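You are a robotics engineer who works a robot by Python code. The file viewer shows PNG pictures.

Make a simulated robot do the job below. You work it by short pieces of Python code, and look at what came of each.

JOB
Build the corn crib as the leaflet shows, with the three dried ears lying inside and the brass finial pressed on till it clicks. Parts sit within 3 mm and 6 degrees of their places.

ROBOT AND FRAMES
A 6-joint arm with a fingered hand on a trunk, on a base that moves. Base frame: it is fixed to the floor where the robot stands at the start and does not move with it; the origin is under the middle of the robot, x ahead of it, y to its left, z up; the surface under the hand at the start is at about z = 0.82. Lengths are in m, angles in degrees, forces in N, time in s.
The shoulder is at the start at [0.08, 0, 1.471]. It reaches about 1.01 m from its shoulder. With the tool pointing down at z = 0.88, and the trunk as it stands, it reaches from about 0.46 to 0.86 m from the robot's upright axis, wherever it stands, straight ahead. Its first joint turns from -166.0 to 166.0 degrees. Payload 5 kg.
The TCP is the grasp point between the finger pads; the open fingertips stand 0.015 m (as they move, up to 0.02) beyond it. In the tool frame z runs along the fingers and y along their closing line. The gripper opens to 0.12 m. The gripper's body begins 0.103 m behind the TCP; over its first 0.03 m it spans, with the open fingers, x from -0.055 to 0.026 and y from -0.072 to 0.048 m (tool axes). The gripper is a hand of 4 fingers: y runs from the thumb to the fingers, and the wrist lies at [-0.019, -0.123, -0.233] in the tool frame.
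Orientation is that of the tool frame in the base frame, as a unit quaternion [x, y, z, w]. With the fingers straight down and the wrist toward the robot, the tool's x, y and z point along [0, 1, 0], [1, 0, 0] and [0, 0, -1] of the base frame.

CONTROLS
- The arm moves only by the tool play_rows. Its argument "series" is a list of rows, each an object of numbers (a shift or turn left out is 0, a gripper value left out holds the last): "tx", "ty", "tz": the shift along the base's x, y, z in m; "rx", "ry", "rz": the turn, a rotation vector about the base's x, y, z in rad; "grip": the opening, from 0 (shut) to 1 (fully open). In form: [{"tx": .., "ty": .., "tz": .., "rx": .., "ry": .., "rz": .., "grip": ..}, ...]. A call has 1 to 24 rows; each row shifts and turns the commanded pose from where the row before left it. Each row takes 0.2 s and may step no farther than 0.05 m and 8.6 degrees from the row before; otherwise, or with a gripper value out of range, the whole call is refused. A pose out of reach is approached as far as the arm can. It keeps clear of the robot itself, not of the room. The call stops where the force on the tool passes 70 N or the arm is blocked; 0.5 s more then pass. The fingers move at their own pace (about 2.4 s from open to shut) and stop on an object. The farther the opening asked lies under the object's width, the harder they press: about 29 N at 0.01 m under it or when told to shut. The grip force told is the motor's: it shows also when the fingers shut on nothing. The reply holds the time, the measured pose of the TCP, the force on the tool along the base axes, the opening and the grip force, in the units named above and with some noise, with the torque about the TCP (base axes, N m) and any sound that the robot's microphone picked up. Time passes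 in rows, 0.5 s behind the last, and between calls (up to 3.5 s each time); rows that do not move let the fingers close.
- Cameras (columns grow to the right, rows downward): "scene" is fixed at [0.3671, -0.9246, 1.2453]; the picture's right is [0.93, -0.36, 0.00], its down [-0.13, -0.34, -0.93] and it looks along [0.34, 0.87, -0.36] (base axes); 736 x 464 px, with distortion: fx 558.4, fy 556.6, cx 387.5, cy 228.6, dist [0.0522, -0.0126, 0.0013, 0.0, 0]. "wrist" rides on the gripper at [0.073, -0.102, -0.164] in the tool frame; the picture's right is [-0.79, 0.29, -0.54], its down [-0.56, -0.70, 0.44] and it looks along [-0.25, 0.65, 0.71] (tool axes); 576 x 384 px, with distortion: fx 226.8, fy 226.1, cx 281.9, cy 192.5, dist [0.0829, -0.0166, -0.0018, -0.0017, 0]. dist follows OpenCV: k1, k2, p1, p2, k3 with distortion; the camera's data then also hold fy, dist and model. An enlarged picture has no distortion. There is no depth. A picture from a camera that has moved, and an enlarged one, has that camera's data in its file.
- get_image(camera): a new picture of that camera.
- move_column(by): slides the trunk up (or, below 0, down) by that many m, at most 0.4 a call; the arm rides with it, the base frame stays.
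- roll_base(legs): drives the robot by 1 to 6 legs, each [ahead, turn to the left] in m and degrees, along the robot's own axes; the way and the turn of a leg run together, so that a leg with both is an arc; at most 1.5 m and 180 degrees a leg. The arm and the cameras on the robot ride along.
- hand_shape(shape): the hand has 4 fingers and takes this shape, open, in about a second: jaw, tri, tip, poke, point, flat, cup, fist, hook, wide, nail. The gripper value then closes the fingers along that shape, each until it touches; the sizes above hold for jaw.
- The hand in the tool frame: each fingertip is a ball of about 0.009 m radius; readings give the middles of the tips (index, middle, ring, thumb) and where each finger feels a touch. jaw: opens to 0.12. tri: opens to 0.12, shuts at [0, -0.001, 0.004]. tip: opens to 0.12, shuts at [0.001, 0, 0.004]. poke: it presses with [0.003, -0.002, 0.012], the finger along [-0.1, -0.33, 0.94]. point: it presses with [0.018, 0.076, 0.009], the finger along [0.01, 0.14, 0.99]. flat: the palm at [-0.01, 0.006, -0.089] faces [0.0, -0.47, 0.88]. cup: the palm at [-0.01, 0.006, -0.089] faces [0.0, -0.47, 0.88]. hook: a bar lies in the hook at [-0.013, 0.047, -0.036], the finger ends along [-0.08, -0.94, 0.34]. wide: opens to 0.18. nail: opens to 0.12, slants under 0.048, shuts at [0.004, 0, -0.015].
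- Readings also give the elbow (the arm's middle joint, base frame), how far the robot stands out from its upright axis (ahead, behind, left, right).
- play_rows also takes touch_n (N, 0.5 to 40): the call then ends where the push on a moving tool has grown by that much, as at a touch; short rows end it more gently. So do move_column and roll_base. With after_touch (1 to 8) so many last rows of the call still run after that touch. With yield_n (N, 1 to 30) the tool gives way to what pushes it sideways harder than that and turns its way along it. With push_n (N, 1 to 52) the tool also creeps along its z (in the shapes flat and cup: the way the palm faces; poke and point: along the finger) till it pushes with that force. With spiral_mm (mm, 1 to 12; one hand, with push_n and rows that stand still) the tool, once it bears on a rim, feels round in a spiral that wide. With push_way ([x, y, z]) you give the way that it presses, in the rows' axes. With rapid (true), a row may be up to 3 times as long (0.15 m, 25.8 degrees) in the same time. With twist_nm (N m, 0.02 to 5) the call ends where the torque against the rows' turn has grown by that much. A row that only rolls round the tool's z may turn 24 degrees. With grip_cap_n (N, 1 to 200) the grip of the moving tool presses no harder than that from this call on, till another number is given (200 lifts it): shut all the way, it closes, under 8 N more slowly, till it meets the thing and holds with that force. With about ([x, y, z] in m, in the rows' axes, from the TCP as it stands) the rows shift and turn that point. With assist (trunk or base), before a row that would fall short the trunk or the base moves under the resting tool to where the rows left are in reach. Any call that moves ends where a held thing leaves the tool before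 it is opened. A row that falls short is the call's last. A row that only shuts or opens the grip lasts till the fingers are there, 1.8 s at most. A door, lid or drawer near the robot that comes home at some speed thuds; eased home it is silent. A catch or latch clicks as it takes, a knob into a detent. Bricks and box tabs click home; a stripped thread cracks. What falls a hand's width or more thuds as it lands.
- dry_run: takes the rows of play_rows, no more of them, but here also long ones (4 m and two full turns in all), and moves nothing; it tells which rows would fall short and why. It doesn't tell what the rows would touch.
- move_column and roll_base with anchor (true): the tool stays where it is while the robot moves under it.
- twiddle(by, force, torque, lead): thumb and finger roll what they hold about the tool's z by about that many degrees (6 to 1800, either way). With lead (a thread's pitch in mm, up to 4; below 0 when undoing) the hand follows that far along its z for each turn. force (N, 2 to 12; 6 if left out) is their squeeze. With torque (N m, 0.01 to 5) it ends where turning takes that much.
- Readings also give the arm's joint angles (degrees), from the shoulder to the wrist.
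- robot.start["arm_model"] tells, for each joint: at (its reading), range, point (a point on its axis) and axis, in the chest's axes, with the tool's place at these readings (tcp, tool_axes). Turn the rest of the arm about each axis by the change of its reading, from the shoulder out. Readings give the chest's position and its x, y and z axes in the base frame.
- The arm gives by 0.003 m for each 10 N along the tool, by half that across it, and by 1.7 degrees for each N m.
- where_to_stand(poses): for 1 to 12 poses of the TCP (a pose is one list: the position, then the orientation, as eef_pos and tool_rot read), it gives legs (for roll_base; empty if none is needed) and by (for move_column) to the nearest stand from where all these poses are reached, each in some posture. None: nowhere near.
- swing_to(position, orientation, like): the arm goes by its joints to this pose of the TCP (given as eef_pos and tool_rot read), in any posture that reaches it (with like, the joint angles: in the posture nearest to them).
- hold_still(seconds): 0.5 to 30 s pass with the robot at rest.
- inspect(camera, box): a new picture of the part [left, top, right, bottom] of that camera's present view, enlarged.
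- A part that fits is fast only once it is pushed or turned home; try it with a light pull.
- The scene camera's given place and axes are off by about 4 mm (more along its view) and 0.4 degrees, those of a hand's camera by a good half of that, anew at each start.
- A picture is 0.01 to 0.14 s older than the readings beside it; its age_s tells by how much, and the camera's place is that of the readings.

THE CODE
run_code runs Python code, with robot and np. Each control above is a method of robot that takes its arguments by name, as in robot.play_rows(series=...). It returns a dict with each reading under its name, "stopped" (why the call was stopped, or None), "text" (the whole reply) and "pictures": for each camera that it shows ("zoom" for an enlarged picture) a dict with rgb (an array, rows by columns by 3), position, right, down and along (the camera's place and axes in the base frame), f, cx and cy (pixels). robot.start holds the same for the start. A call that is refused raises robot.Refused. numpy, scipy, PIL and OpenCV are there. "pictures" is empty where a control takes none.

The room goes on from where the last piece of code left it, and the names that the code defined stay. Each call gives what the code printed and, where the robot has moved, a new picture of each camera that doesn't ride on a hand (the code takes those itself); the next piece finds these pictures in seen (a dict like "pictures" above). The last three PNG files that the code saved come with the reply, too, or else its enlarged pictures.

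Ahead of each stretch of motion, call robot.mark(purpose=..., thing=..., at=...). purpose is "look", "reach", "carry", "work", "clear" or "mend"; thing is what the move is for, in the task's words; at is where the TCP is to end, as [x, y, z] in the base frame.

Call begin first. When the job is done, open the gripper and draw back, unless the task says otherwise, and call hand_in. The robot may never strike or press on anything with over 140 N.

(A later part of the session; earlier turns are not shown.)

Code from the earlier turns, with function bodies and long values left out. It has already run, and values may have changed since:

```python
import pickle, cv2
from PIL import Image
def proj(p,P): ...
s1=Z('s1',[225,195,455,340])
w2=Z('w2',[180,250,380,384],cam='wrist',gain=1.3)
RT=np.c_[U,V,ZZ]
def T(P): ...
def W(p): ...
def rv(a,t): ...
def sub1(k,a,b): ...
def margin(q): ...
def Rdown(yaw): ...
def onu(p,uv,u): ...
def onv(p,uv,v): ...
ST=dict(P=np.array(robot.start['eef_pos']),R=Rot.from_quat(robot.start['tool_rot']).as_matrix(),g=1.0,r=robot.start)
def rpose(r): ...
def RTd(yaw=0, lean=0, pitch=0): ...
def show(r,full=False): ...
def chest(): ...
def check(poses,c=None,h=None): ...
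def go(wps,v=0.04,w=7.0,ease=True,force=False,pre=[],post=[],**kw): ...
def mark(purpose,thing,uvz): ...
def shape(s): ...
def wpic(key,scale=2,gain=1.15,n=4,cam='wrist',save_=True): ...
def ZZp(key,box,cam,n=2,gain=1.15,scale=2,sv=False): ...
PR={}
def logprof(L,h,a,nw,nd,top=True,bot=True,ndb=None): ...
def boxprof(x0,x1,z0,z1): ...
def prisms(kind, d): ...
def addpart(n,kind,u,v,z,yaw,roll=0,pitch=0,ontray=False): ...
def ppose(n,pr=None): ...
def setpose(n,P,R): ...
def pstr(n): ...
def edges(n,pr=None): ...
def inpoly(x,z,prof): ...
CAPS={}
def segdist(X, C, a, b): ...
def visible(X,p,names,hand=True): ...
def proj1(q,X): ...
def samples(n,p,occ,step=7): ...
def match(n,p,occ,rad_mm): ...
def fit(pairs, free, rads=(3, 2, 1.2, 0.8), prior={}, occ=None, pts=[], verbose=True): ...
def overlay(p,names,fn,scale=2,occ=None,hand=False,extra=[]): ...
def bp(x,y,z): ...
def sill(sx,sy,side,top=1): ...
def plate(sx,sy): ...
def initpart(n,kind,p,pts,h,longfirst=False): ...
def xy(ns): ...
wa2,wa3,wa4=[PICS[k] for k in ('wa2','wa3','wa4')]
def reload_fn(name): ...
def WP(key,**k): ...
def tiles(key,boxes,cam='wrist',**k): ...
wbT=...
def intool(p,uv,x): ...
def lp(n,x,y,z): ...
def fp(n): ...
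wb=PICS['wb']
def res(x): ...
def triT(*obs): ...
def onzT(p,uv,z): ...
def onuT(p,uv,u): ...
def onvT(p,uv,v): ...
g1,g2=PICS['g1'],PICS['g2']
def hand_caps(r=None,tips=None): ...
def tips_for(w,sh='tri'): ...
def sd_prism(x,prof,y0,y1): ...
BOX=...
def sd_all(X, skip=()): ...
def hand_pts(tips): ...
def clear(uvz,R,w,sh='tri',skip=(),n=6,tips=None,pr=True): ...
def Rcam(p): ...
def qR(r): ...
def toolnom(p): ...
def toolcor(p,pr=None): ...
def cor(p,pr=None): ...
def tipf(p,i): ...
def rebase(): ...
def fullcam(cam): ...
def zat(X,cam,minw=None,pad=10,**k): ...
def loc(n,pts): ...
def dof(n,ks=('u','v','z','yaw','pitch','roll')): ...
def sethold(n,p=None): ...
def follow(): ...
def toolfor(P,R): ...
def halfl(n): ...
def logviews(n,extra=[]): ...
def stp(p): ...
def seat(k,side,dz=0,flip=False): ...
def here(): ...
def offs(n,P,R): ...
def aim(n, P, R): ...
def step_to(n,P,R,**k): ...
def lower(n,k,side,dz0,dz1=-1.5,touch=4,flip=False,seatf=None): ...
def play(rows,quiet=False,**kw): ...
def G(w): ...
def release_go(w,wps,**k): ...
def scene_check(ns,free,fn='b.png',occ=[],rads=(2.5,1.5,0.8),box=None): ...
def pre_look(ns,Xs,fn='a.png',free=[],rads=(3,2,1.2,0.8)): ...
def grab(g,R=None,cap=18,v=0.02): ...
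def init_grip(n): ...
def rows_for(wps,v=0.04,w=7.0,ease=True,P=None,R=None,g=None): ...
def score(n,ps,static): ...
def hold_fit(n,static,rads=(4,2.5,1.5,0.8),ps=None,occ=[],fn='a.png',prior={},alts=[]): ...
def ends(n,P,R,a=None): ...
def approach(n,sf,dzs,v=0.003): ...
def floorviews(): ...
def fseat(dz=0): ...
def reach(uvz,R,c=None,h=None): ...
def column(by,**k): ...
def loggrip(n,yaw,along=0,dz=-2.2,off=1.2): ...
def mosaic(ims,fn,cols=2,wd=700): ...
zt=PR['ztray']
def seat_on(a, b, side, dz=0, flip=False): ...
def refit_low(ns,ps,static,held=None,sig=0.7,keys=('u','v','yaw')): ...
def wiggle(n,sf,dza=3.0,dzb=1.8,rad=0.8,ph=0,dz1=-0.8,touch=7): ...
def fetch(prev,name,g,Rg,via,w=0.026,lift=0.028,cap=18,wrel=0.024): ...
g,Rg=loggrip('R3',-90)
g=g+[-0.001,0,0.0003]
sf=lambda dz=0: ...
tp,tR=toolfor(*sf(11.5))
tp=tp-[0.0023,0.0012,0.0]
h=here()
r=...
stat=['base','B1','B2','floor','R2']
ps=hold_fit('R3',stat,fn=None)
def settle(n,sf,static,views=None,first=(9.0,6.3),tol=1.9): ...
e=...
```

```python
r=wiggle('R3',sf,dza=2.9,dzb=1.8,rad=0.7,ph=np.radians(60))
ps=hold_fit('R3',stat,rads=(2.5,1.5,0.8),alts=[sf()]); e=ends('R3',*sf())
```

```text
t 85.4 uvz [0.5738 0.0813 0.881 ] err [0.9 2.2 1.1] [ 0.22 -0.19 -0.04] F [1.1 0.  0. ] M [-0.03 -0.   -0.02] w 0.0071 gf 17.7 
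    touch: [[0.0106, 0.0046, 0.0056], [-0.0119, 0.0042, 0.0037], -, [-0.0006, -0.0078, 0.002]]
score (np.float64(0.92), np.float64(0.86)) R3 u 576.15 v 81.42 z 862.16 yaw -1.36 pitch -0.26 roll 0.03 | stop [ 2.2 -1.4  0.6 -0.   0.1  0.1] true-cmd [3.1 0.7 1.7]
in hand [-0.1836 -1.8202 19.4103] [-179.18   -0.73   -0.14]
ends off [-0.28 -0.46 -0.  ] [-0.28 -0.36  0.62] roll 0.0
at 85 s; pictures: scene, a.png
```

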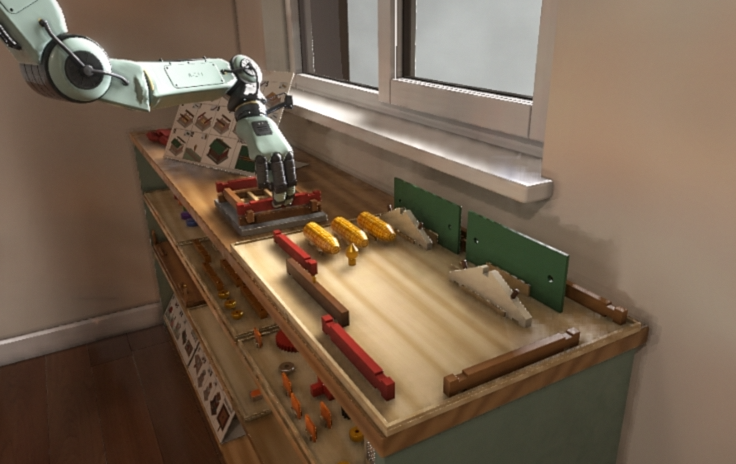

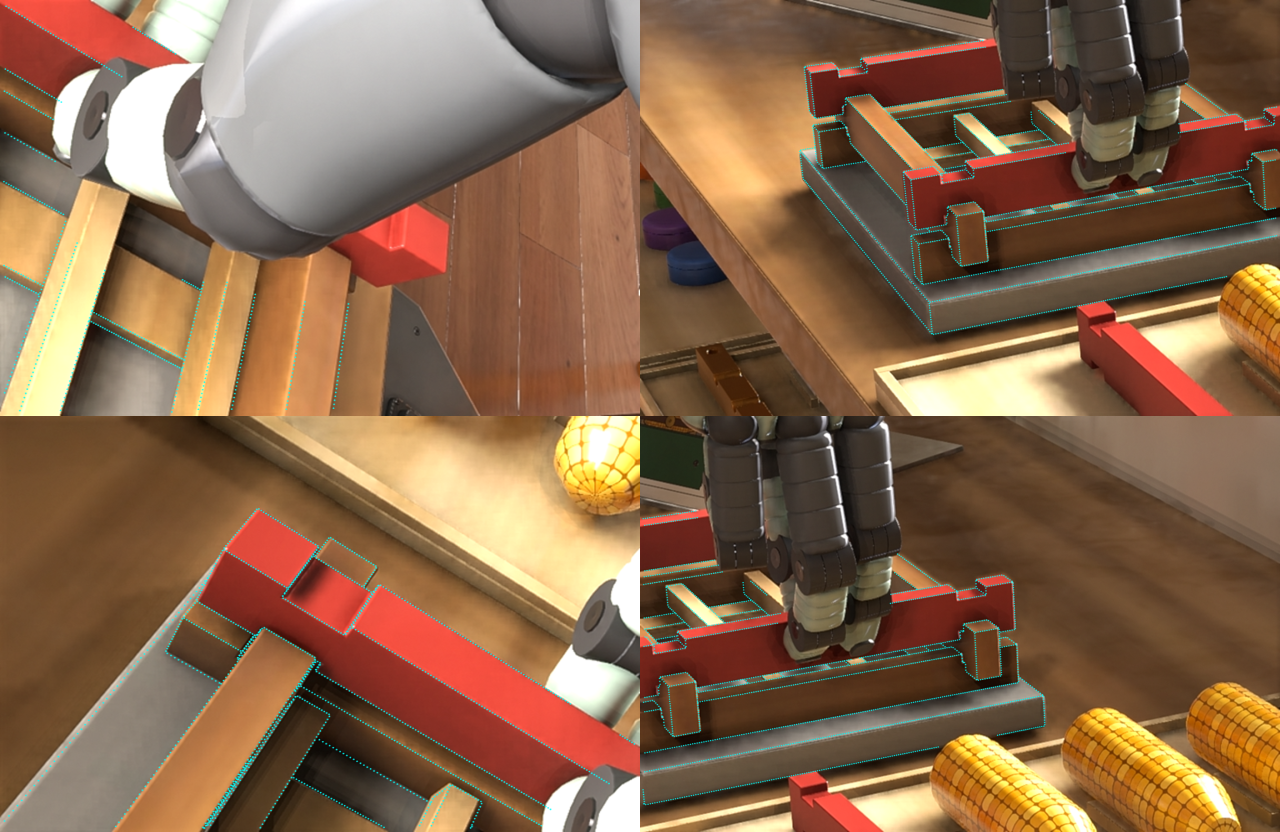

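```python
w5=wbT[5]
print('tip3',triT((g1,(465,647)),(w5,(502,626))))
print('tip2',triT((s1,(893,306)),(wb,(466,315))),'tip1',triT((s1,(707,347)),(wb,(417,381))))
print('butt1',triT((wa4,(188,452)),(w2,(1011,637))),'butt2',triT((wa4,(213,250)),(w2,(1007,450))))
EAR={}
def earpts(e):
    c,R=e['P'],e['R']; o=[]
    for s,r_ in e['prof']:
        a=np.linspace(0,2*np.pi,40); o.append(c+np.c_[np.full(40,s),r_*np.cos(a),r_*np.sin(a)]/1000@R.T)
    return np.vstack(o)
def drawears(p,im,es,scale=2):
    q=cor(p); q['scale']=scale
    for e in es:
        h=cv2.convexHull(proj(q,earpts(e)).astype(np.float32)); cv2.polylines(im,[(h*8).astype(np.int32)],True,(0,255,255),1,cv2.LINE_AA,3)
    return im
PROF=[(-63,8.5),(-50,14),(-38,17),(45,17),(55,15),(62,8)]
ES=[dict(P=W([u,-0.0815,0.845]),R=RT@rv([0,0,1],np.pi/2),prof=PROF) for u in (0.595,0.654,0.713)]
Image.fromarray(drawears(wbT[0],overlay(wbT[0],[],None),ES)).save('a.png'); Image.fromarray(drawears(w5,overlay(w5,[],None),ES)).save('b.png'); Image.fromarray(drawears(s1,overlay(s1,[],None),ES)).save('c.png')
```

```text
tip3 (array([ 711.2, -142. ,  844.2]), [0.2, 0.2])
tip2 (array([ 652.7, -141.5,  844.5]), [0.2, 0.2]) tip1 (array([ 593.4, -141.1,  844.8]), [0.3, 0.3])
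butt1 (array([589.5, -19.4, 848.5]), [0.1, 0.1]) butt2 (array([650.5, -35. , 833.9]), [1.4, 1.4])
at 85 s; pictures: a.png, b.png, c.png
```

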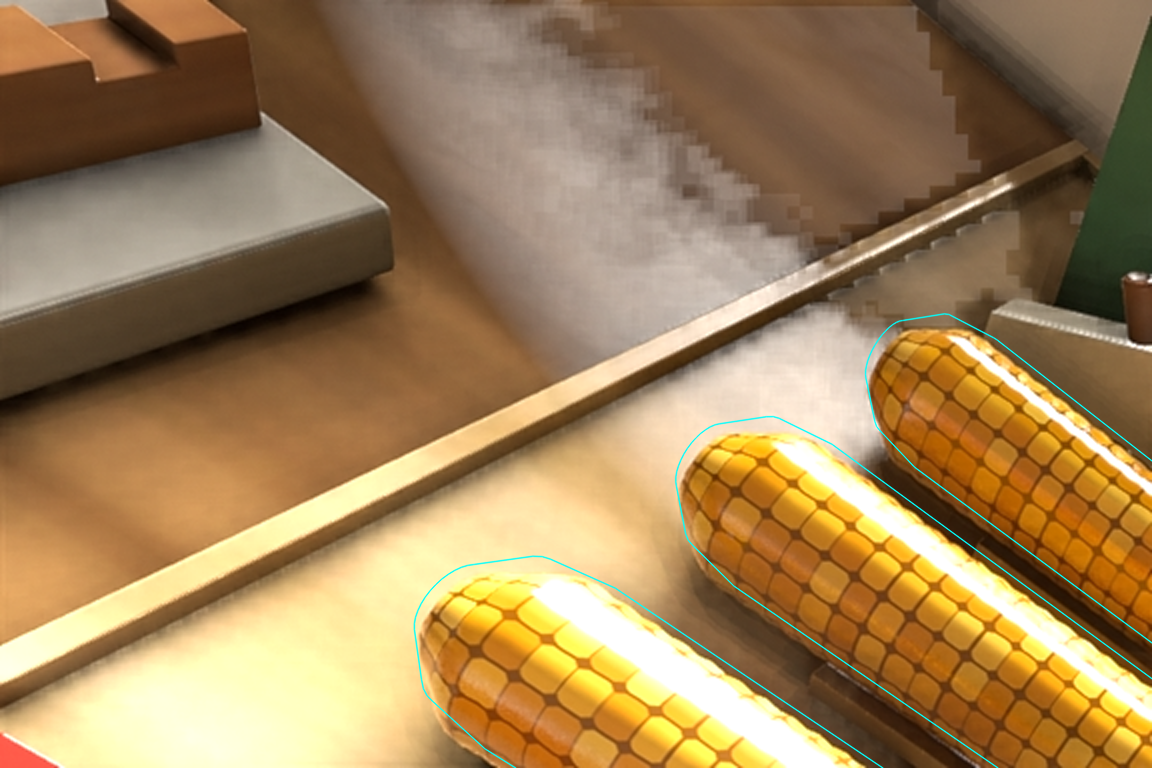

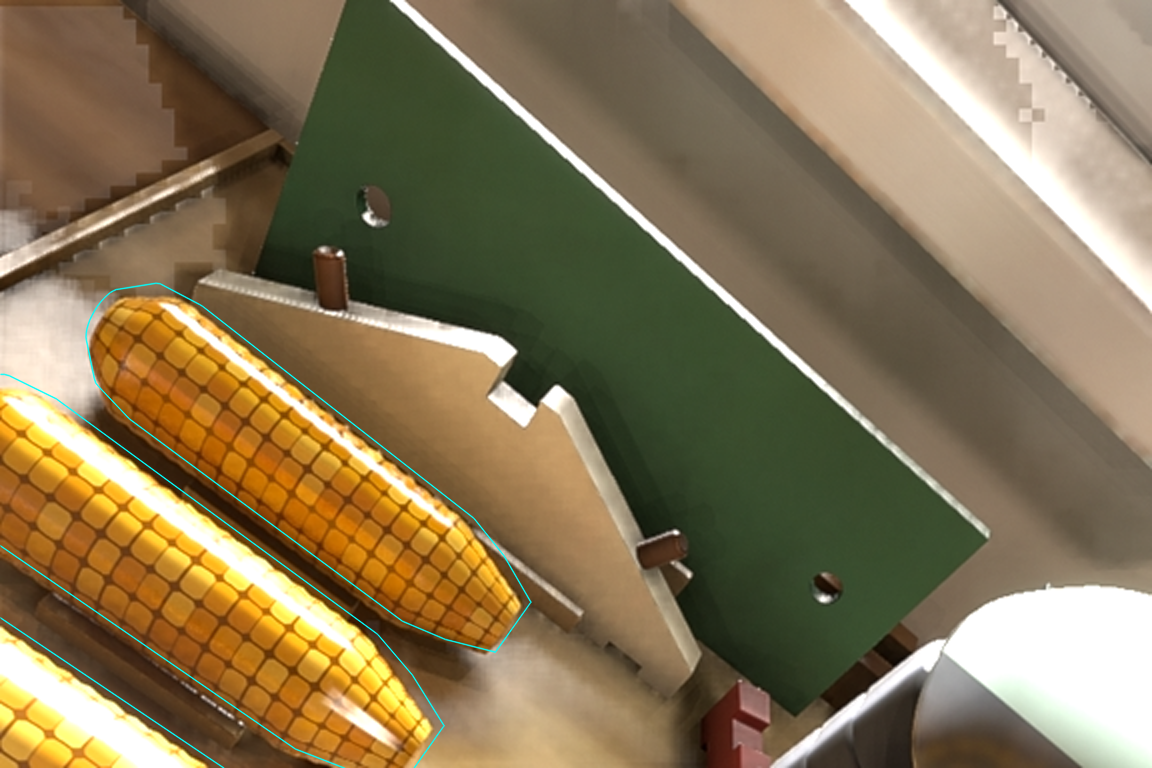

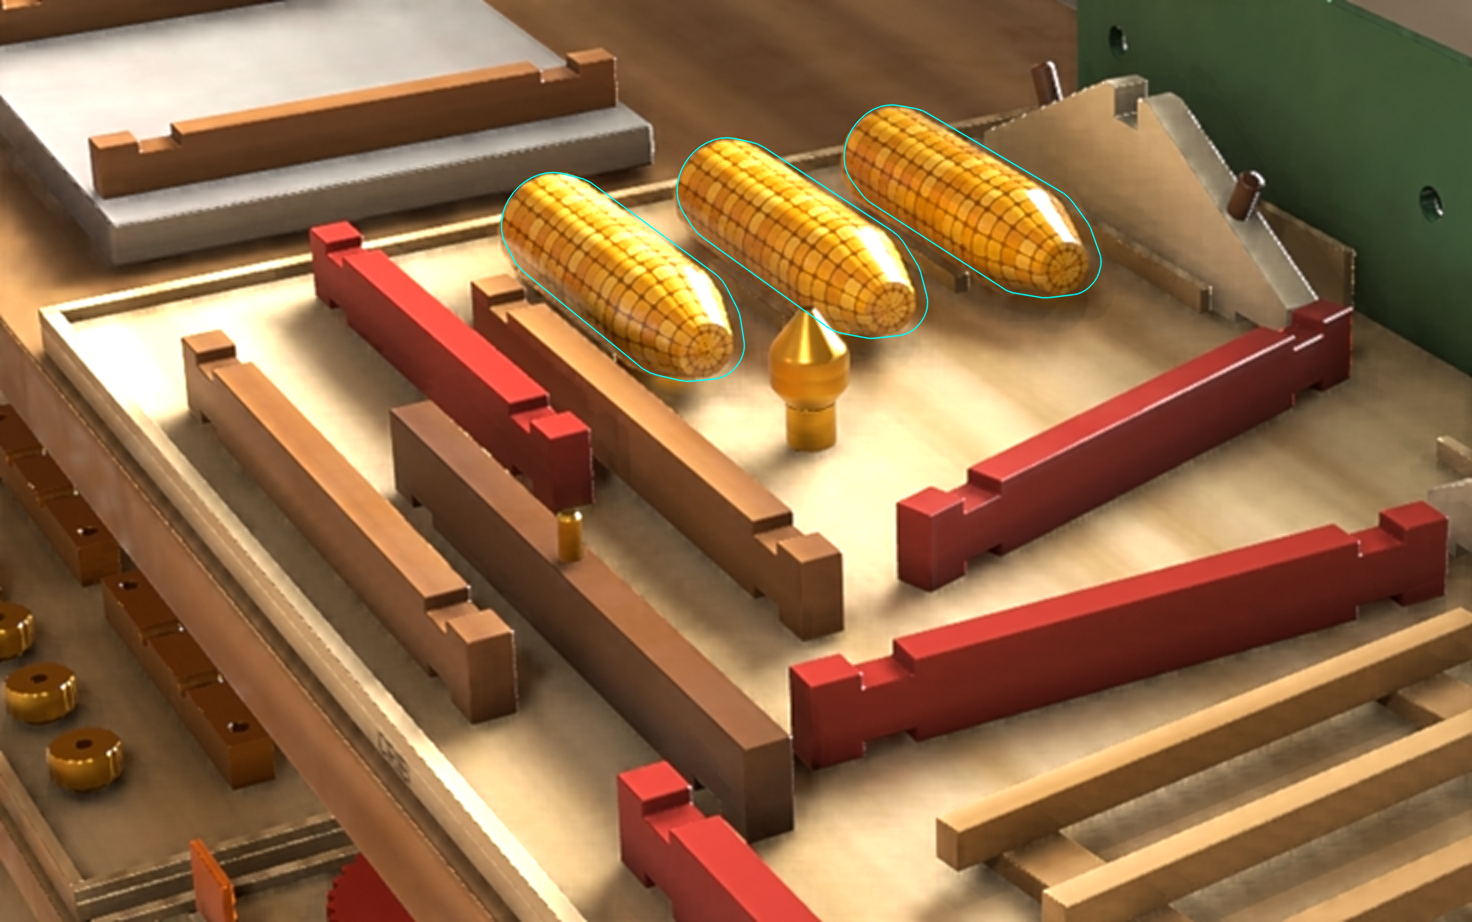

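```python
print('rail',onzT(g1,(197,708),zt),onzT(g1,(228,700),zt),onuT(g1,(197,675),onzT(g1,(197,708),zt)[0]),onzT(wbT[1],(524,197),zt))
del CAPS['ears']
PROF=[(-60,8),(-48,13),(-36,16.5),(44,16.5),(53,14.5),(60,7)]
def setear(n,uvz,yaw=0):
    c=W(np.array(uvz)/1000); R=RT@rv([0,0,1],np.radians(90+yaw)); EAR[n]=dict(P=c,R=R,prof=PROF); CAPS[n]=[(c-R[:,0]*0.040,c+R[:,0]*0.044,0.0165),(c-R[:,0]*0.052,c,0.009)]
for i,u in enumerate((593.2,652.3,711.2)):
    setear('E%d'%(i+1),[u,-81.3,844.4])
    BOX['c%da'%i]=(u-21.5,u-17,-108,-55,820,834); BOX['c%db'%i]=(u+17,u+21.5,-108,-55,820,834)
def pegs(n):
    sl=np.arctan2(PR['gH']-PR['ge'],PR['LR']/2-PR['gt']); x=PR.get('gp',55.); z=PR['gH']-(x-PR['gt'])*np.tan(sl); o=[]
    for s in (-1,1):
        a=loc(n,[s*x,0,z])[0]; b=loc(n,[s*(x+11*np.sin(sl)),0,z+11*np.cos(sl)])[0]; o.append((a,b,0.0038))
    CAPS[n+'pegs']=o
pegs('G1'); pegs('G2'); CAPS['pin']=[(loc('ridge',[0,0,24])[0],loc('ridge',[0,0,33])[0],0.003)]
def eargrip(c,lean,dv=0,depth=10.5,yaw=0):
    R=RTd(yaw,lean); return np.array(c)+T(R@np.array([dv,0,-depth])/1000),R
for n,skip in (('E1',()),('E2',('E1',)),('E3',('E1','E2'))):
    print(n); c=T(EAR[n]['P'])
    for lean,dv in ((0,0),(10,0),(20,0))+(((20,13),(25,5),(25,13),(30,8)) if n=='E3' else ()):
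        g,R=eargrip(c,lean,dv); print(lean,dv,clear(g,R,0.040,skip=skip+(n,),n=3,pr=False))
```

```text
rail [ 692.5 -107.8  827.8] [ 697.1 -107.6  827.8] [ 692.5 -108.   832.3] [576.9 -56.9 827.8]
E1
0 0 [(-3.4, 'E2', 'm2'), (8.2, 'c0b', 'i3'), (8.9, 'c0a', 't3')]
10 0 [(4.8, 'c0a', 't3'), (5.0, 'E2', 'm3'), (8.0, 'R1', 't2')]
20 0 [(-0.8, 'R1', 't2'), (0.8, 'c0a', 't3'), (3.6, 'trayf', 't3')]
E2
0 0 [(-3.5, 'E3', 'm2'), (8.2, 'c1b', 'i3'), (8.9, 'c1a', 't3')]
10 0 [(4.5, 'c0b', 't3'), (4.8, 'E3', 'm3'), (4.8, 'c1a', 't3')]
20 0 [(0.6, 'c0b', 't3'), (0.8, 'c1a', 't3'), (3.6, 'trayf', 't3')]
E3
0 0 [(-15.0, 'G1', 'm2'), (3.3, 'G1pegs', 'i2'), (5.5, 'P1', 'm1')]
10 0 [(-11.9, 'G1', 'm2'), (4.4, 'c1b', 't3'), (4.8, 'c2a', 't3')]
20 0 [(-5.2, 'G1', 'm2'), (0.5, 'c1b', 't3'), (0.8, 'c2a', 't3')]
20 13 [(-3.7, 'G1', 'm2'), (0.5, 'c1b', 't3'), (0.8, 'c2a', 't3')]
25 5 [(-1.6, 'G1', 'm2'), (-1.3, 'c1b', 't3'), (-1.1, 'c2a', 't3')]
25 13 [(-1.3, 'c1b', 't3'), (-1.1, 'c2a', 't3'), (0.4, 'G1', 'm2')]
30 8 [(-3.5, 'c1b', 't3'), (-2.6, 'c2a', 't3'), (-1.5, 'trayf', 't3')]
at 85 s; pictures: none, as the robot has not moved
```

```python
for i,u in enumerate((593.2,652.3,711.2)):
    BOX['c%da'%i]=(u-18.7,u-14,-108,-56,820,832.4); BOX['c%db'%i]=(u+14,u+18.7,-108,-56,820,832.4)
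c=T(EAR['E3']['P']); best=[]
for lean in (20,23,26,29):
  for dv in (10,15,20):
    for dep in (10.5,12.5):
        g,R=eargrip(c,lean,dv,dep); o=clear(g,R,0.039,skip=('E1','E2','E3'),n=2,pr=False); best.append((o[0][0],lean,dv,dep,o))
for b in sorted(best,reverse=True)[:6]: print(b)
def groove(k,h=22.5,dv=0):
    P,R=ppose('floor'); return T(P+R@np.array([dv,-k*38,h])/1000)
sav={k:CAPS[k] for k in ('E1','E2','E3')}
def lowest(k,dv):
    out=[]
    for lean in (-15,-8,0,8,15,22,30):
        for h in np.arange(22.5,50,1.5):
            g,R=eargrip(groove(k,h),lean,dv,yaw=-1.4)
            if clear(g,R,0.039,n=1,pr=False)[0][0]>0.5: break
        out.append((lean,float(h-22.5)))
    return out
for k in sav: del CAPS[k]
print('far',lowest(1,0)); setear('x',groove(1)*1000,-1.4); print('mid after far',lowest(0,0)); print('near after far',lowest(-1,0)); setear('y',groove(0)*1000,-1.4); print('near last',lowest(-1,15))
setear('y',groove(-1)*1000,-1.4); print('mid last',lowest(0,15))
for k in 'xy': del CAPS[k],EAR[k]
CAPS.update(sav)
```

```text
(2.9, 23, 20, 12.5, [(2.9, 'G1', 'm3'), (3.9, 'c1b', 't3')])
(2.5, 26, 20, 12.5, [(2.5, 'c1b', 't3'), (2.5, 'trayf', 't3')])
(2.5, 26, 15, 12.5, [(2.5, 'c1b', 't3'), (2.5, 'trayf', 't3')])
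(2.1, 26, 10, 12.5, [(2.1, 'G1', 'm2'), (2.5, 'c1b', 't3')])
(1.3, 23, 20, 10.5, [(1.3, 'G1', 'm2'), (2.2, 'trayf', 't3')])
(1.2, 23, 15, 12.5, [(1.2, 'G1', 'm2'), (3.9, 'c1b', 't3')])
far [(-15, 21.0), (-8, 18.0), (0, 13.5), (8, 10.5), (15, 7.5), (22, 6.0), (30, 12.0)]
mid after far [(-15, 27.0), (-8, 24.0), (0, 19.5), (8, 15.0), (15, 12.0), (22, 7.5), (30, 10.5)]
near after far [(-15, 6.0), (-8, 10.5), (0, 13.5), (8, 18.0), (15, 21.0), (22, 25.5), (30, 27.0)]
near last [(-15, 27.0), (-8, 24.0), (0, 19.5), (8, 18.0), (15, 21.0), (22, 25.5), (30, 27.0)]
mid last [(-15, 27.0), (-8, 24.0), (0, 19.5), (8, 24.0), (15, 27.0), (22, 27.0), (30, 27.0)]
at 85 s; pictures: none, as the robot has not moved
```

```python
h=here(); mark('clear','second red log',h+[0,0,0.03]); release_go(0.024,[(h+[0,0,0.03],None)],v=0.025)
g,Rg=eargrip(T(EAR['E1']['P']),12,0); g=g-[0.0015,0.0005,0.0]; mark('reach','first ear',g); up=-T(Rg[:,2])
r=go([(h+[0.003,-0.03,0.05],RTd(-70,2),0.03),(g+up*0.055,Rg,0.041),(g+up*0.028,Rg,None,0.012)],v=0.04,w=7.5); print(r['fingertips'])
ps=pre_look(['R1','G1','P1','R3','base','B2','B1'],[loc('R1',[[88,0,0],[0,0,20]]),loc('G1',[[88,0,0],[0,0,54]]),loc('R3',[[88,0,0],[0,0,20]])],fn=None)
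p=zat(np.vstack([earpts(e) for e in EAR.values()]),'wrist'); Image.fromarray(drawears(p,overlay(p,['R1','G1'],None),EAR.values())).save('a.png')
scene_check(['R3','R2','B1','B2','base','floor'],dof('R3',('u','z','pitch')),fn=None); ends('R3',*sf());
```

```text
t 87.6 uvz [0.5735 0.0796 0.9109] err [0.6 0.5 1. ] [ 0.22 -0.19  0.19] F [0.9 0.6 0. ] M [ 0.01 -0.03  0.  ] w 0.0249 gf 0.2 
t 91.3 uvz [ 0.5838 -0.0802  0.8832] err [0.1 1.6 1.1] [-0.01  0.27  0.12] F [0.9 0.  0.3] M [-0.01 -0.01 -0.02] w 0.0394 gf 0.0 
[[0.011, 0.0297, 0.0047], [-0.0103, 0.0286, 0.0056], [-0.0333, -0.0092, -0.0654], [-0.0008, -0.0301, 0.0024]]
fit n=1004 med|res| 0.13 mm 
   stop [ 1.7  -1.72 -0.22  0.11  0.07  0.01] true-cmd [ 1.78 -0.07  0.93] [0.12 0.29 0.15]
fit n=834 med|res| 0.15 mm R3.u=575.46(0.12) R3.z=861.96(0.07) R3.pitch=-0.07(0.07)
ends off [-0.97 -0.46  0.03] [-0.97 -0.36  0.19] roll 0.0
at 91 s; pictures: scene, a.png
```

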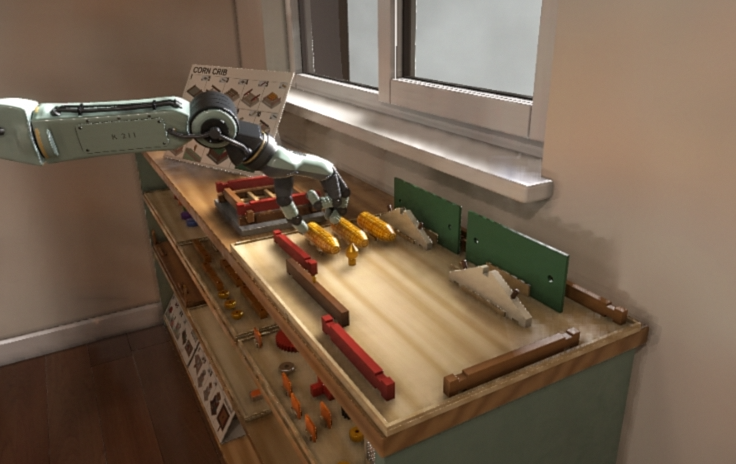

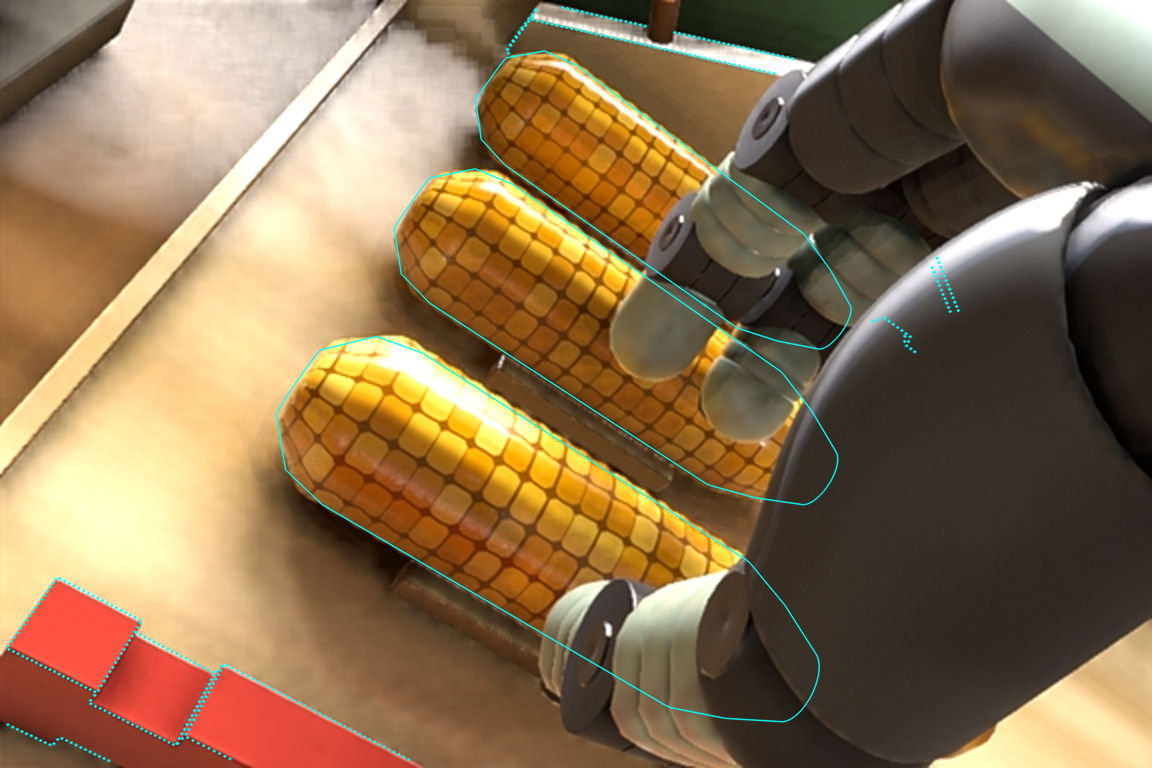

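```python
g=g+[-0.0003,0.0005,-0.0012]
r=go([(g+up*0.008,None,None,0.012),(g,None,None,0.006)],post=[dict(grip=0.0),{}],grip_cap_n=12); print(r['fingertips'])
def earview(n,others=[],fn='a.png'):
    ims=[]
    for cam in ('wrist','scene'):
        p=zat(earpts(EAR[n]),cam,pad=25); ims.append(drawears(p,overlay(p,others,None),[EAR[n]]))
    mosaic(ims,fn,wd=760)
earview('E1',['R1'])
```

```text
t 94.0 uvz [ 0.5912 -0.0795  0.857 ] err [2.  1.8 3.5] [0.06 0.19 0.13] F [0.5 0.  0.2] M [ 0.03 -0.02 -0.06] w 0.0277 gf 12.2 
    touch: [[0.0108, 0.0147, 0.006], [-0.0107, 0.0154, 0.0061], -, [0.0001, -0.0186, 0.0059]]
[[0.0113, 0.0221, 0.0046], [-0.0108, 0.0209, 0.0045], [-0.0331, -0.0085, -0.0731], [-0.0001, -0.025, 0.0033]]
at 94 s; pictures: scene, a.png
```

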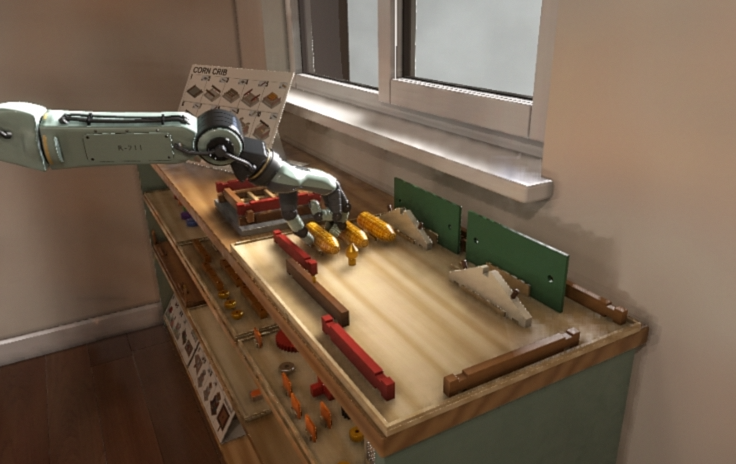

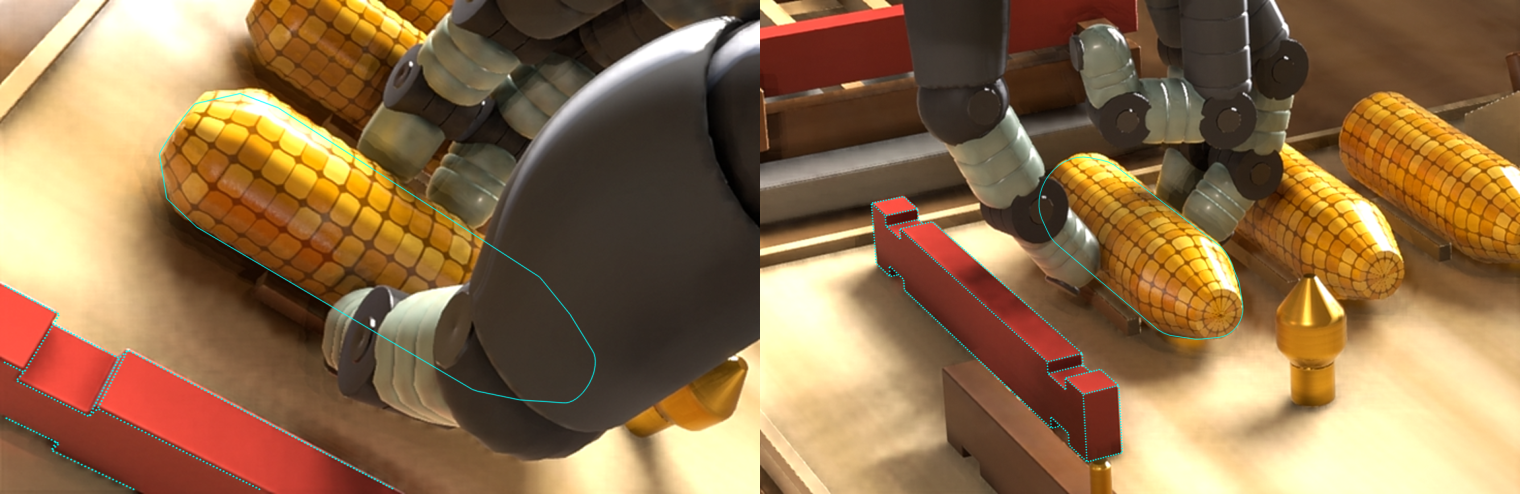

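```python
EH=np.array([0,-0.0017,0.0105])
def eartool(c,lean,yaw=-1.4):
    R=RTd(yaw,lean); return np.array(c)-T(R@EH),R
def earfollow(n,bias=[0.0025,0.0005,0.0005]):
    c=T(ST['P']+ST['R']@EH)+bias; x=T(ST['R'][:,0]); setear(n,c*1000,np.degrees(np.arctan2(x[1],x[0]))-90)
CB=np.array([0.0025,0.0005,0.0005])
tp,tR=eartool(groove(1,22.5+7),22); tp=tp-CB; mark('carry','first ear',tp); h=here()
r=go([(h+[0,0,0.012],None,None,0.008),(h+[0,0.005,0.05],None,None,0.025),(h+[0.005,0.05,0.072],None),(tp+[-0.006,-0.025,0.055],tR),(tp+[-0.004,0,0.035],tR,None,0.025),(tp+[0,0,0.012],tR,None,0.012)],v=0.04)
earfollow('E1'); print(r['fingertips'])
ps=pre_look(['R2','R3','B1','B2','base','floor'],[loc('R2',[[88,0,0],[-20,0,20]]),loc('B1',[[105,0,0],[0,0,20]]),loc('R3',[[-88,0,0],[0,0,20]])],fn=None); earview('E1',['R2','R3','B1','B2','floor'])
```

```text
t 97.2 uvz [0.6133 0.1677 0.8908] err [1.7 2.  1.7] [-0.03  0.01  0.16] F [-0.  -0.9 -0.6] M [ 0.01  0.02 -0.02] w 0.0266 gf 12.2 
    touch: [[0.01, 0.0139, 0.0061], [-0.0119, 0.014, 0.0064], -, [-0.0006, -0.0165, 0.0055]]
[[0.0113, 0.0215, 0.0054], [-0.0117, 0.0207, 0.0039], [-0.0335, -0.0053, -0.0778], [-0.0003, -0.0233, 0.0036]]
fit n=1728 med|res| 0.34 mm 
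   stop [ 1.59 -0.6  -0.5  -0.08  0.19  0.08] true-cmd [3.29 1.36 1.2 ] [0.02 0.19 0.26]
at 97 s; pictures: scene, a.png
```

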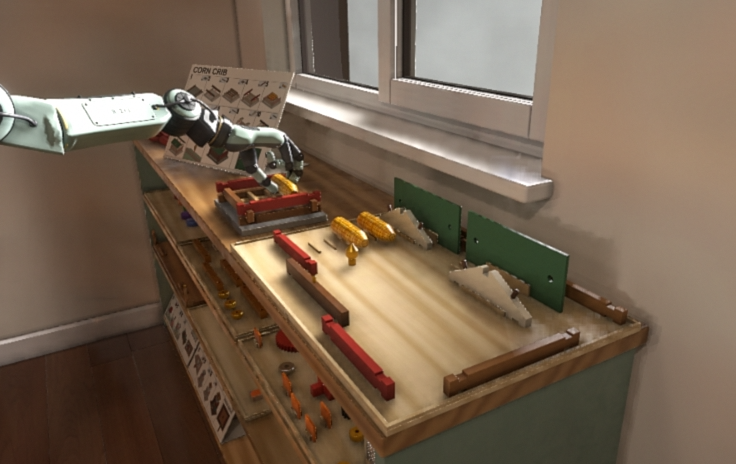

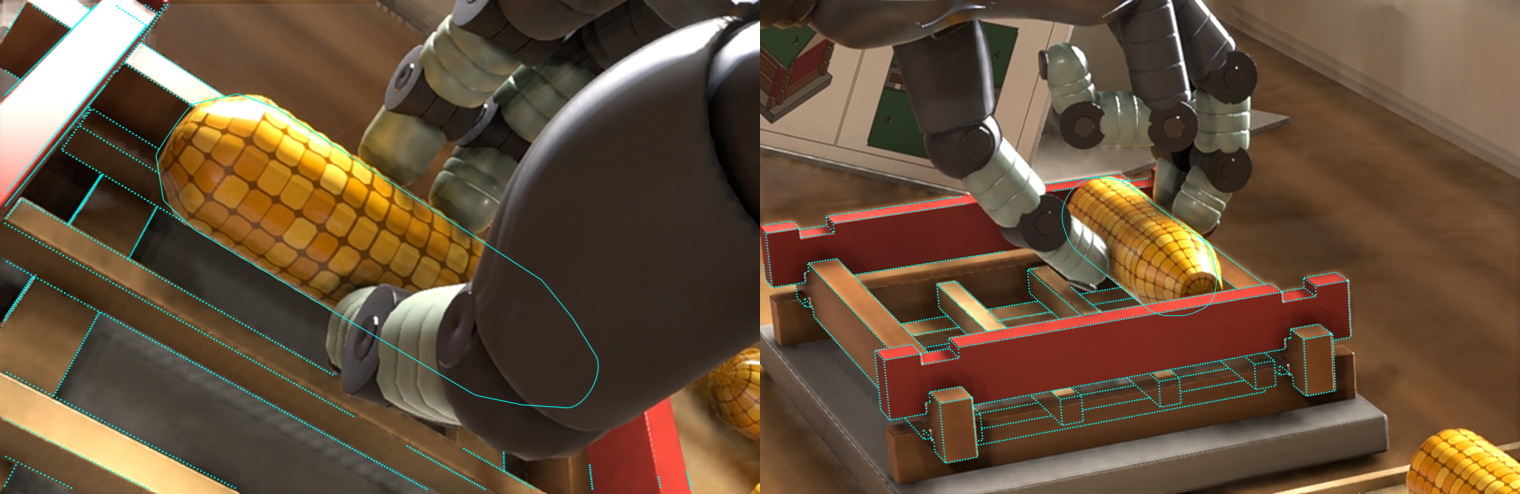

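```python
r=go([(tp+[-0.001,0,-0.002],None)],v=0.005,touch_n=2)
h=here(); mark('clear','first ear',h+[0,0,0.04]); r=release_go(0.040,[(h+[-0.003,0,0.04],None)],v=0.02)
setear('E1',groove(1)*1000,-1.4)
g,Rg=eargrip(T(EAR['E2']['P']),12,0); g=g-[0.0018,0.0,0.0012]; mark('reach','second ear',g); up=-T(Rg[:,2])
r=go([(h+[0,-0.04,0.058],None),(g+up*0.06+[0,0.02,0.005],Rg),(g+up*0.03,Rg,None,0.02),(g+up*0.008,None,None,0.012),(g,None,None,0.006)],v=0.04,post=[dict(grip=0.0),{}],grip_cap_n=12); print(r['fingertips'])
earview('E2',['G1']); earview('E1',['R2','R3','B1','B2','base','floor'],fn='b.png')
```

```text
t 98.8 uvz [0.6128 0.1682 0.8764] err [ 2.1  2.5 -0.2] [0.11 0.01 0.26] F [-0.8  0.5 -0.2] M [-0.03  0.   -0.02] w 0.0265 gf 12.0 STOP:stopped in row 5: the force on the tool changed by as much as was asked; the commanded pose now lies on the row's line, as far along as the tool got
    touch: [[0.0112, 0.015, 0.0062], [-0.0096, 0.0137, 0.0062], -, [-0.0005, -0.0176, 0.0057]]
t 101.3 uvz [0.6095 0.1681 0.9186] err [1.8 2.4 2. ] [0.11 0.01 0.26] F [0.3 0.5 0.6] M [-0.01  0.02 -0.04] w 0.0396 gf 0.1 
t 105.8 uvz [ 0.6502 -0.0788  0.8556] err [1.9 2.5 2.1] [-0.11  0.04  0.11] F [ 1.3 -0.3  0.1] M [ 0.04  0.   -0.01] w 0.0255 gf 11.7 
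    touch: [[0.0113, 0.0154, 0.0054], [-0.0112, 0.0147, 0.0057], -, [-0.001, -0.0184, 0.0066]]
[[0.0108, 0.0219, 0.005], [-0.0109, 0.0223, 0.0048], [-0.0328, -0.0075, -0.0736], [0.0002, -0.025, 0.0036]]
at 106 s; pictures: scene, a.png, b.png
```

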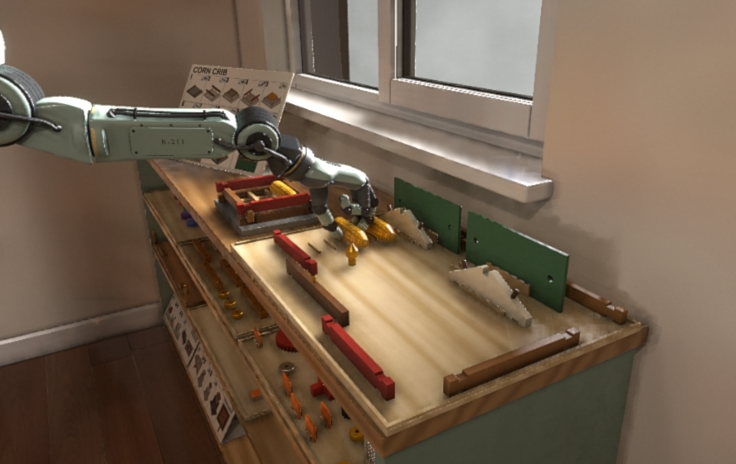

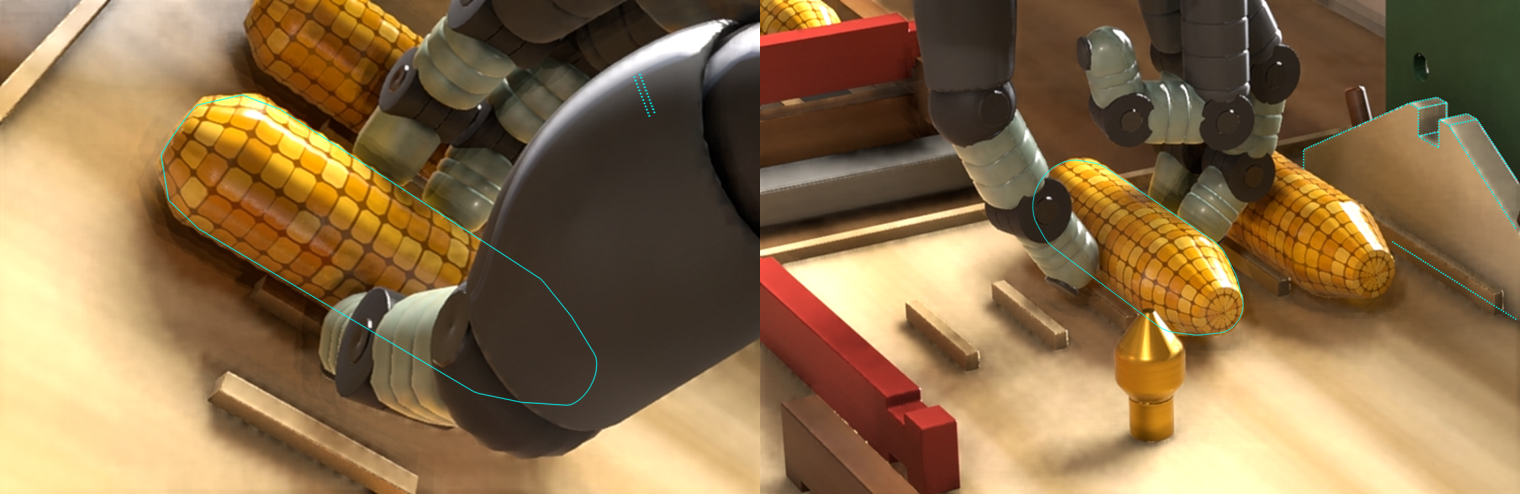

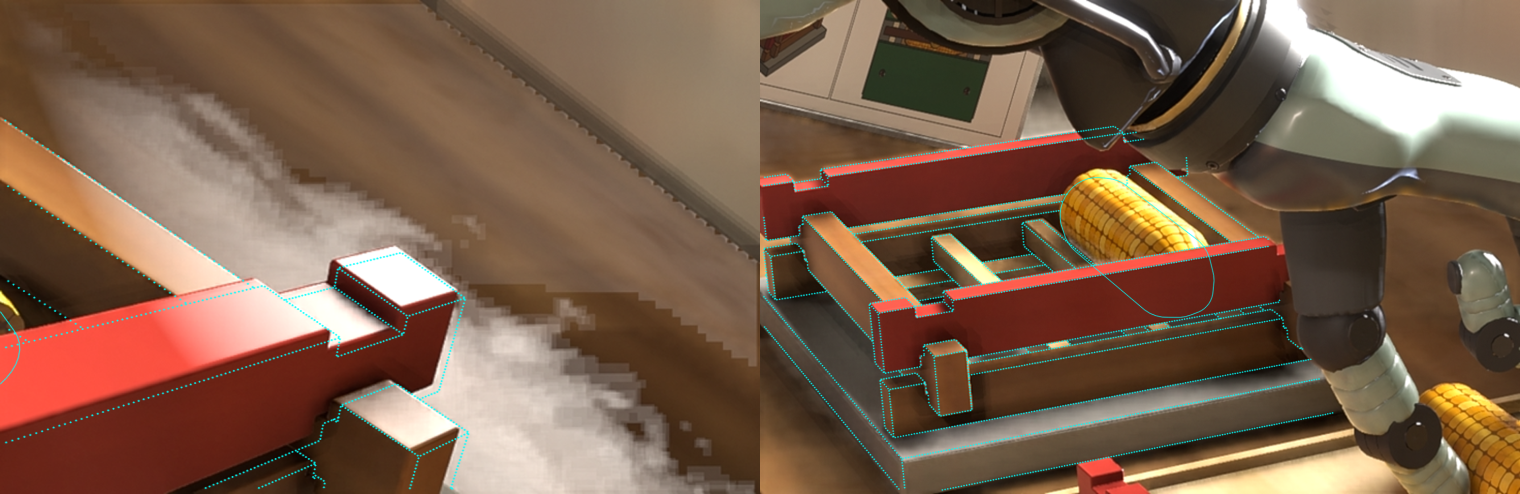

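```python
setear('E1',groove(1,25)*1000,-1.4)
CB=np.array([0.003,0.001,0.001])
tp,tR=eartool(groove(0,25+4),23); tp=tp-CB; mark('carry','second ear',tp); h=here()
r=go([(h+[0,0,0.012],None,None,0.008),(h+[-0.003,0.005,0.05],None,None,0.025),(h+[-0.015,0.05,0.075],None),(tp+[0,-0.025,0.056],tR),(tp+[-0.002,0,0.036],tR,None,0.025),(tp+[-0.001,0,0.012],tR,None,0.012)],v=0.04)
earfollow('E2',CB); earview('E2',['R2','R3','B1','B2','base','floor'])
r=go([(tp+[0,0,-0.002],None)],v=0.005,touch_n=2); earfollow('E2',CB);earview('E2',['R2','R3','B1','B2','base','floor'],fn='b.png')
```

```text
t 109.0 uvz [0.5748 0.1656 0.8898] err [ 2.9 -0.5  1.7] [-0.07  0.02 -0.  ] F [-0.1 -0.3 -0.2] M [-0.   -0.01 -0.05] w 0.0246 gf 12.1 
    touch: [[0.0112, 0.0148, 0.0064], [-0.0113, 0.0151, 0.0059], -, [-0.0007, -0.0172, 0.0057]]
t 110.6 uvz [0.5749 0.1684 0.8795] err [2.3 2.4 0.2] [-0.07  0.02 -0.  ] F [-0.  -0.3  0.2] M [-0.01  0.01  0.  ] w 0.0245 gf 11.8 STOP:stopped in row 5: the force on the tool changed by as much as was asked; the commanded pose now lies on the row's line, as far along as the tool got
    touch: [[0.0113, 0.0149, 0.0054], [-0.0109, 0.0148, 0.0063], -, [-0.0001, -0.019, 0.0068]]
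at 111 s; pictures: scene, a.png, b.png
```

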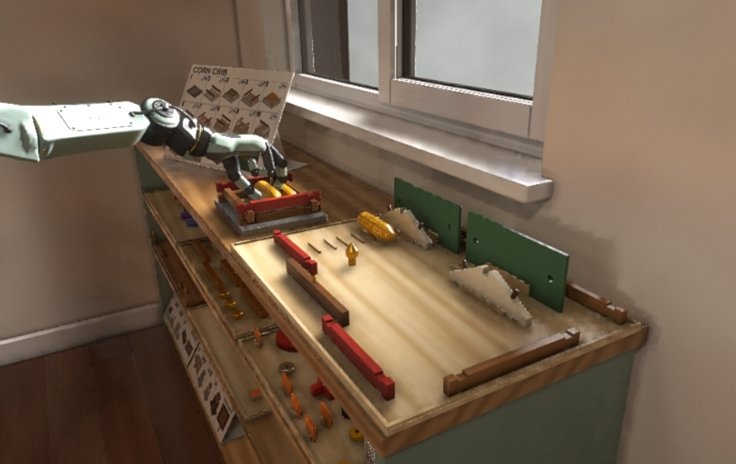

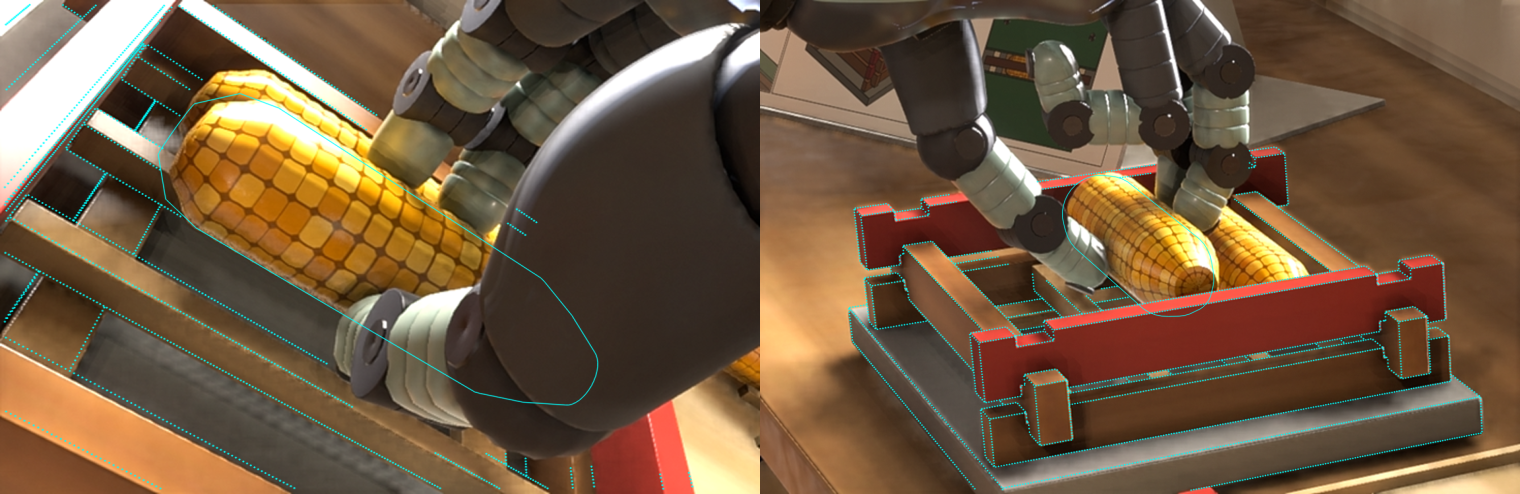

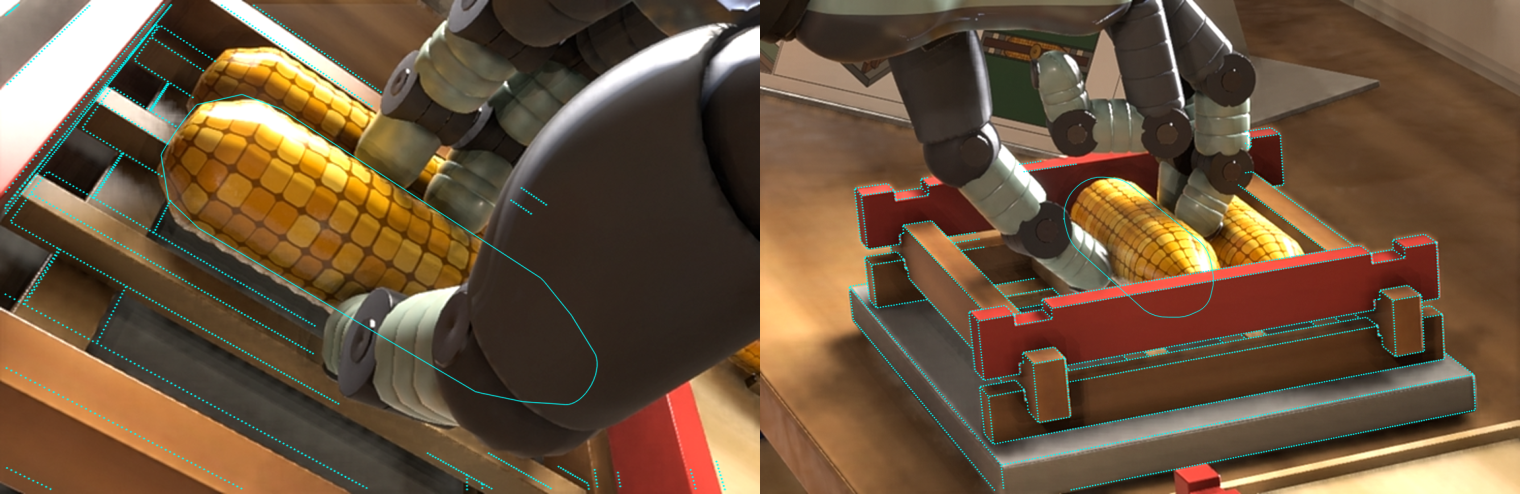

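```python
h=here(); mark('clear','second ear',h+[0,0,0.04])
r=go([(h+[-0.001,0,0.0015],None)],post=[G(0.039)]); r=go([(h+[-0.003,0,0.04],None)],v=0.02)
setear('E2',groove(0,25)*1000,-1.4)
g,Rg=eargrip(T(EAR['E3']['P']),24,17,11.5); up=np.array([-0.2,0,0.98])
for s in (0,0.01,0.02,0.035,0.06): clear(g+up*s,Rg,0.039,n=4)
gc=g-[0.002,0.0005,0.001]; mark('reach','third ear',g)
r=go([(h+[0.01,-0.04,0.058],None),(gc+up*0.06+[0,0.02,0.005],Rg),(gc+up*0.026,Rg,None,0.015)],v=0.04); print(r['fingertips'])
ps=pre_look(['G1','P1','R3','base','B2'],[loc('G1',[[88,0,0],[0,0,54]]),loc('P1',[[110,0,46],[20,0,-20]]),loc('R3',[[88,0,0],[0,0,20]])],fn=None)
earview('E3',['G1','P1'])
```

```text
t 112.2 uvz [0.5749 0.1663 0.8797] err [ 3.4  0.2 -1.1] [-0.07  0.02 -0.  ] F [-0.  -0.9  0.1] M [-0.01  0.01  0.02] w 0.0384 gf 0.1 
t 113.3 uvz [0.5703 0.1676 0.9198] err [0.7 1.5 0.5] [0.01 0.09 0.01] F [ 0.   0.3 -0.7] M [0.02 0.04 0.01] w 0.0384 gf 0.1 
[706.5 -64.3 854.9] [(1.9, 'G1', 'm2'), (2.6, 'trayf', 't3'), (2.9, 'c1b', 't3'), (3.0, 'E3', 'i3')]
[704.5 -64.3 864.7] [(5.3, 'E3', 't3'), (8.3, 'G1', 'm3'), (9.7, 'c1b', 't3'), (11.6, 'c2a', 't3')]
[702.5 -64.3 874.5] [(10.1, 'E3', 't3'), (14.6, 'G1', 'm3'), (18.0, 'G1pegs', 'i3'), (18.2, 'c1b', 't3')]
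[699.5 -64.3 889.2] [(20.6, 'E3', 't3'), (24.4, 'G1', 'm3'), (28.4, 'G1pegs', 'i3'), (32.2, 'c1b', 't3')]
[694.5 -64.3 913.7] [(41.9, 'E3', 't3'), (44.3, 'G1', 'm3'), (49.6, 'P1', 'm2'), (50.0, 'G1pegs', 'i3')]
t 115.9 uvz [ 0.7011 -0.0638  0.8787] err [ 1.8  1.  -0.7] [-0.08 -0.16 -0.22] F [ 0.7  0.1 -0.1] M [ 0.02 -0.02 -0.01] w 0.0384 gf 0.1 
[[0.0115, 0.0279, 0.0053], [-0.0113, 0.0276, 0.0056], [-0.0342, -0.007, -0.0652], [0.0007, -0.0303, 0.0038]]
fit n=507 med|res| 0.16 mm 
   stop [ 0.42 -0.89 -0.12  0.03  0.04 -0.06] true-cmd [ 2.19  0.12 -0.8 ] [ 0.06 -0.05 -0.23]
at 116 s; pictures: scene, a.png
```

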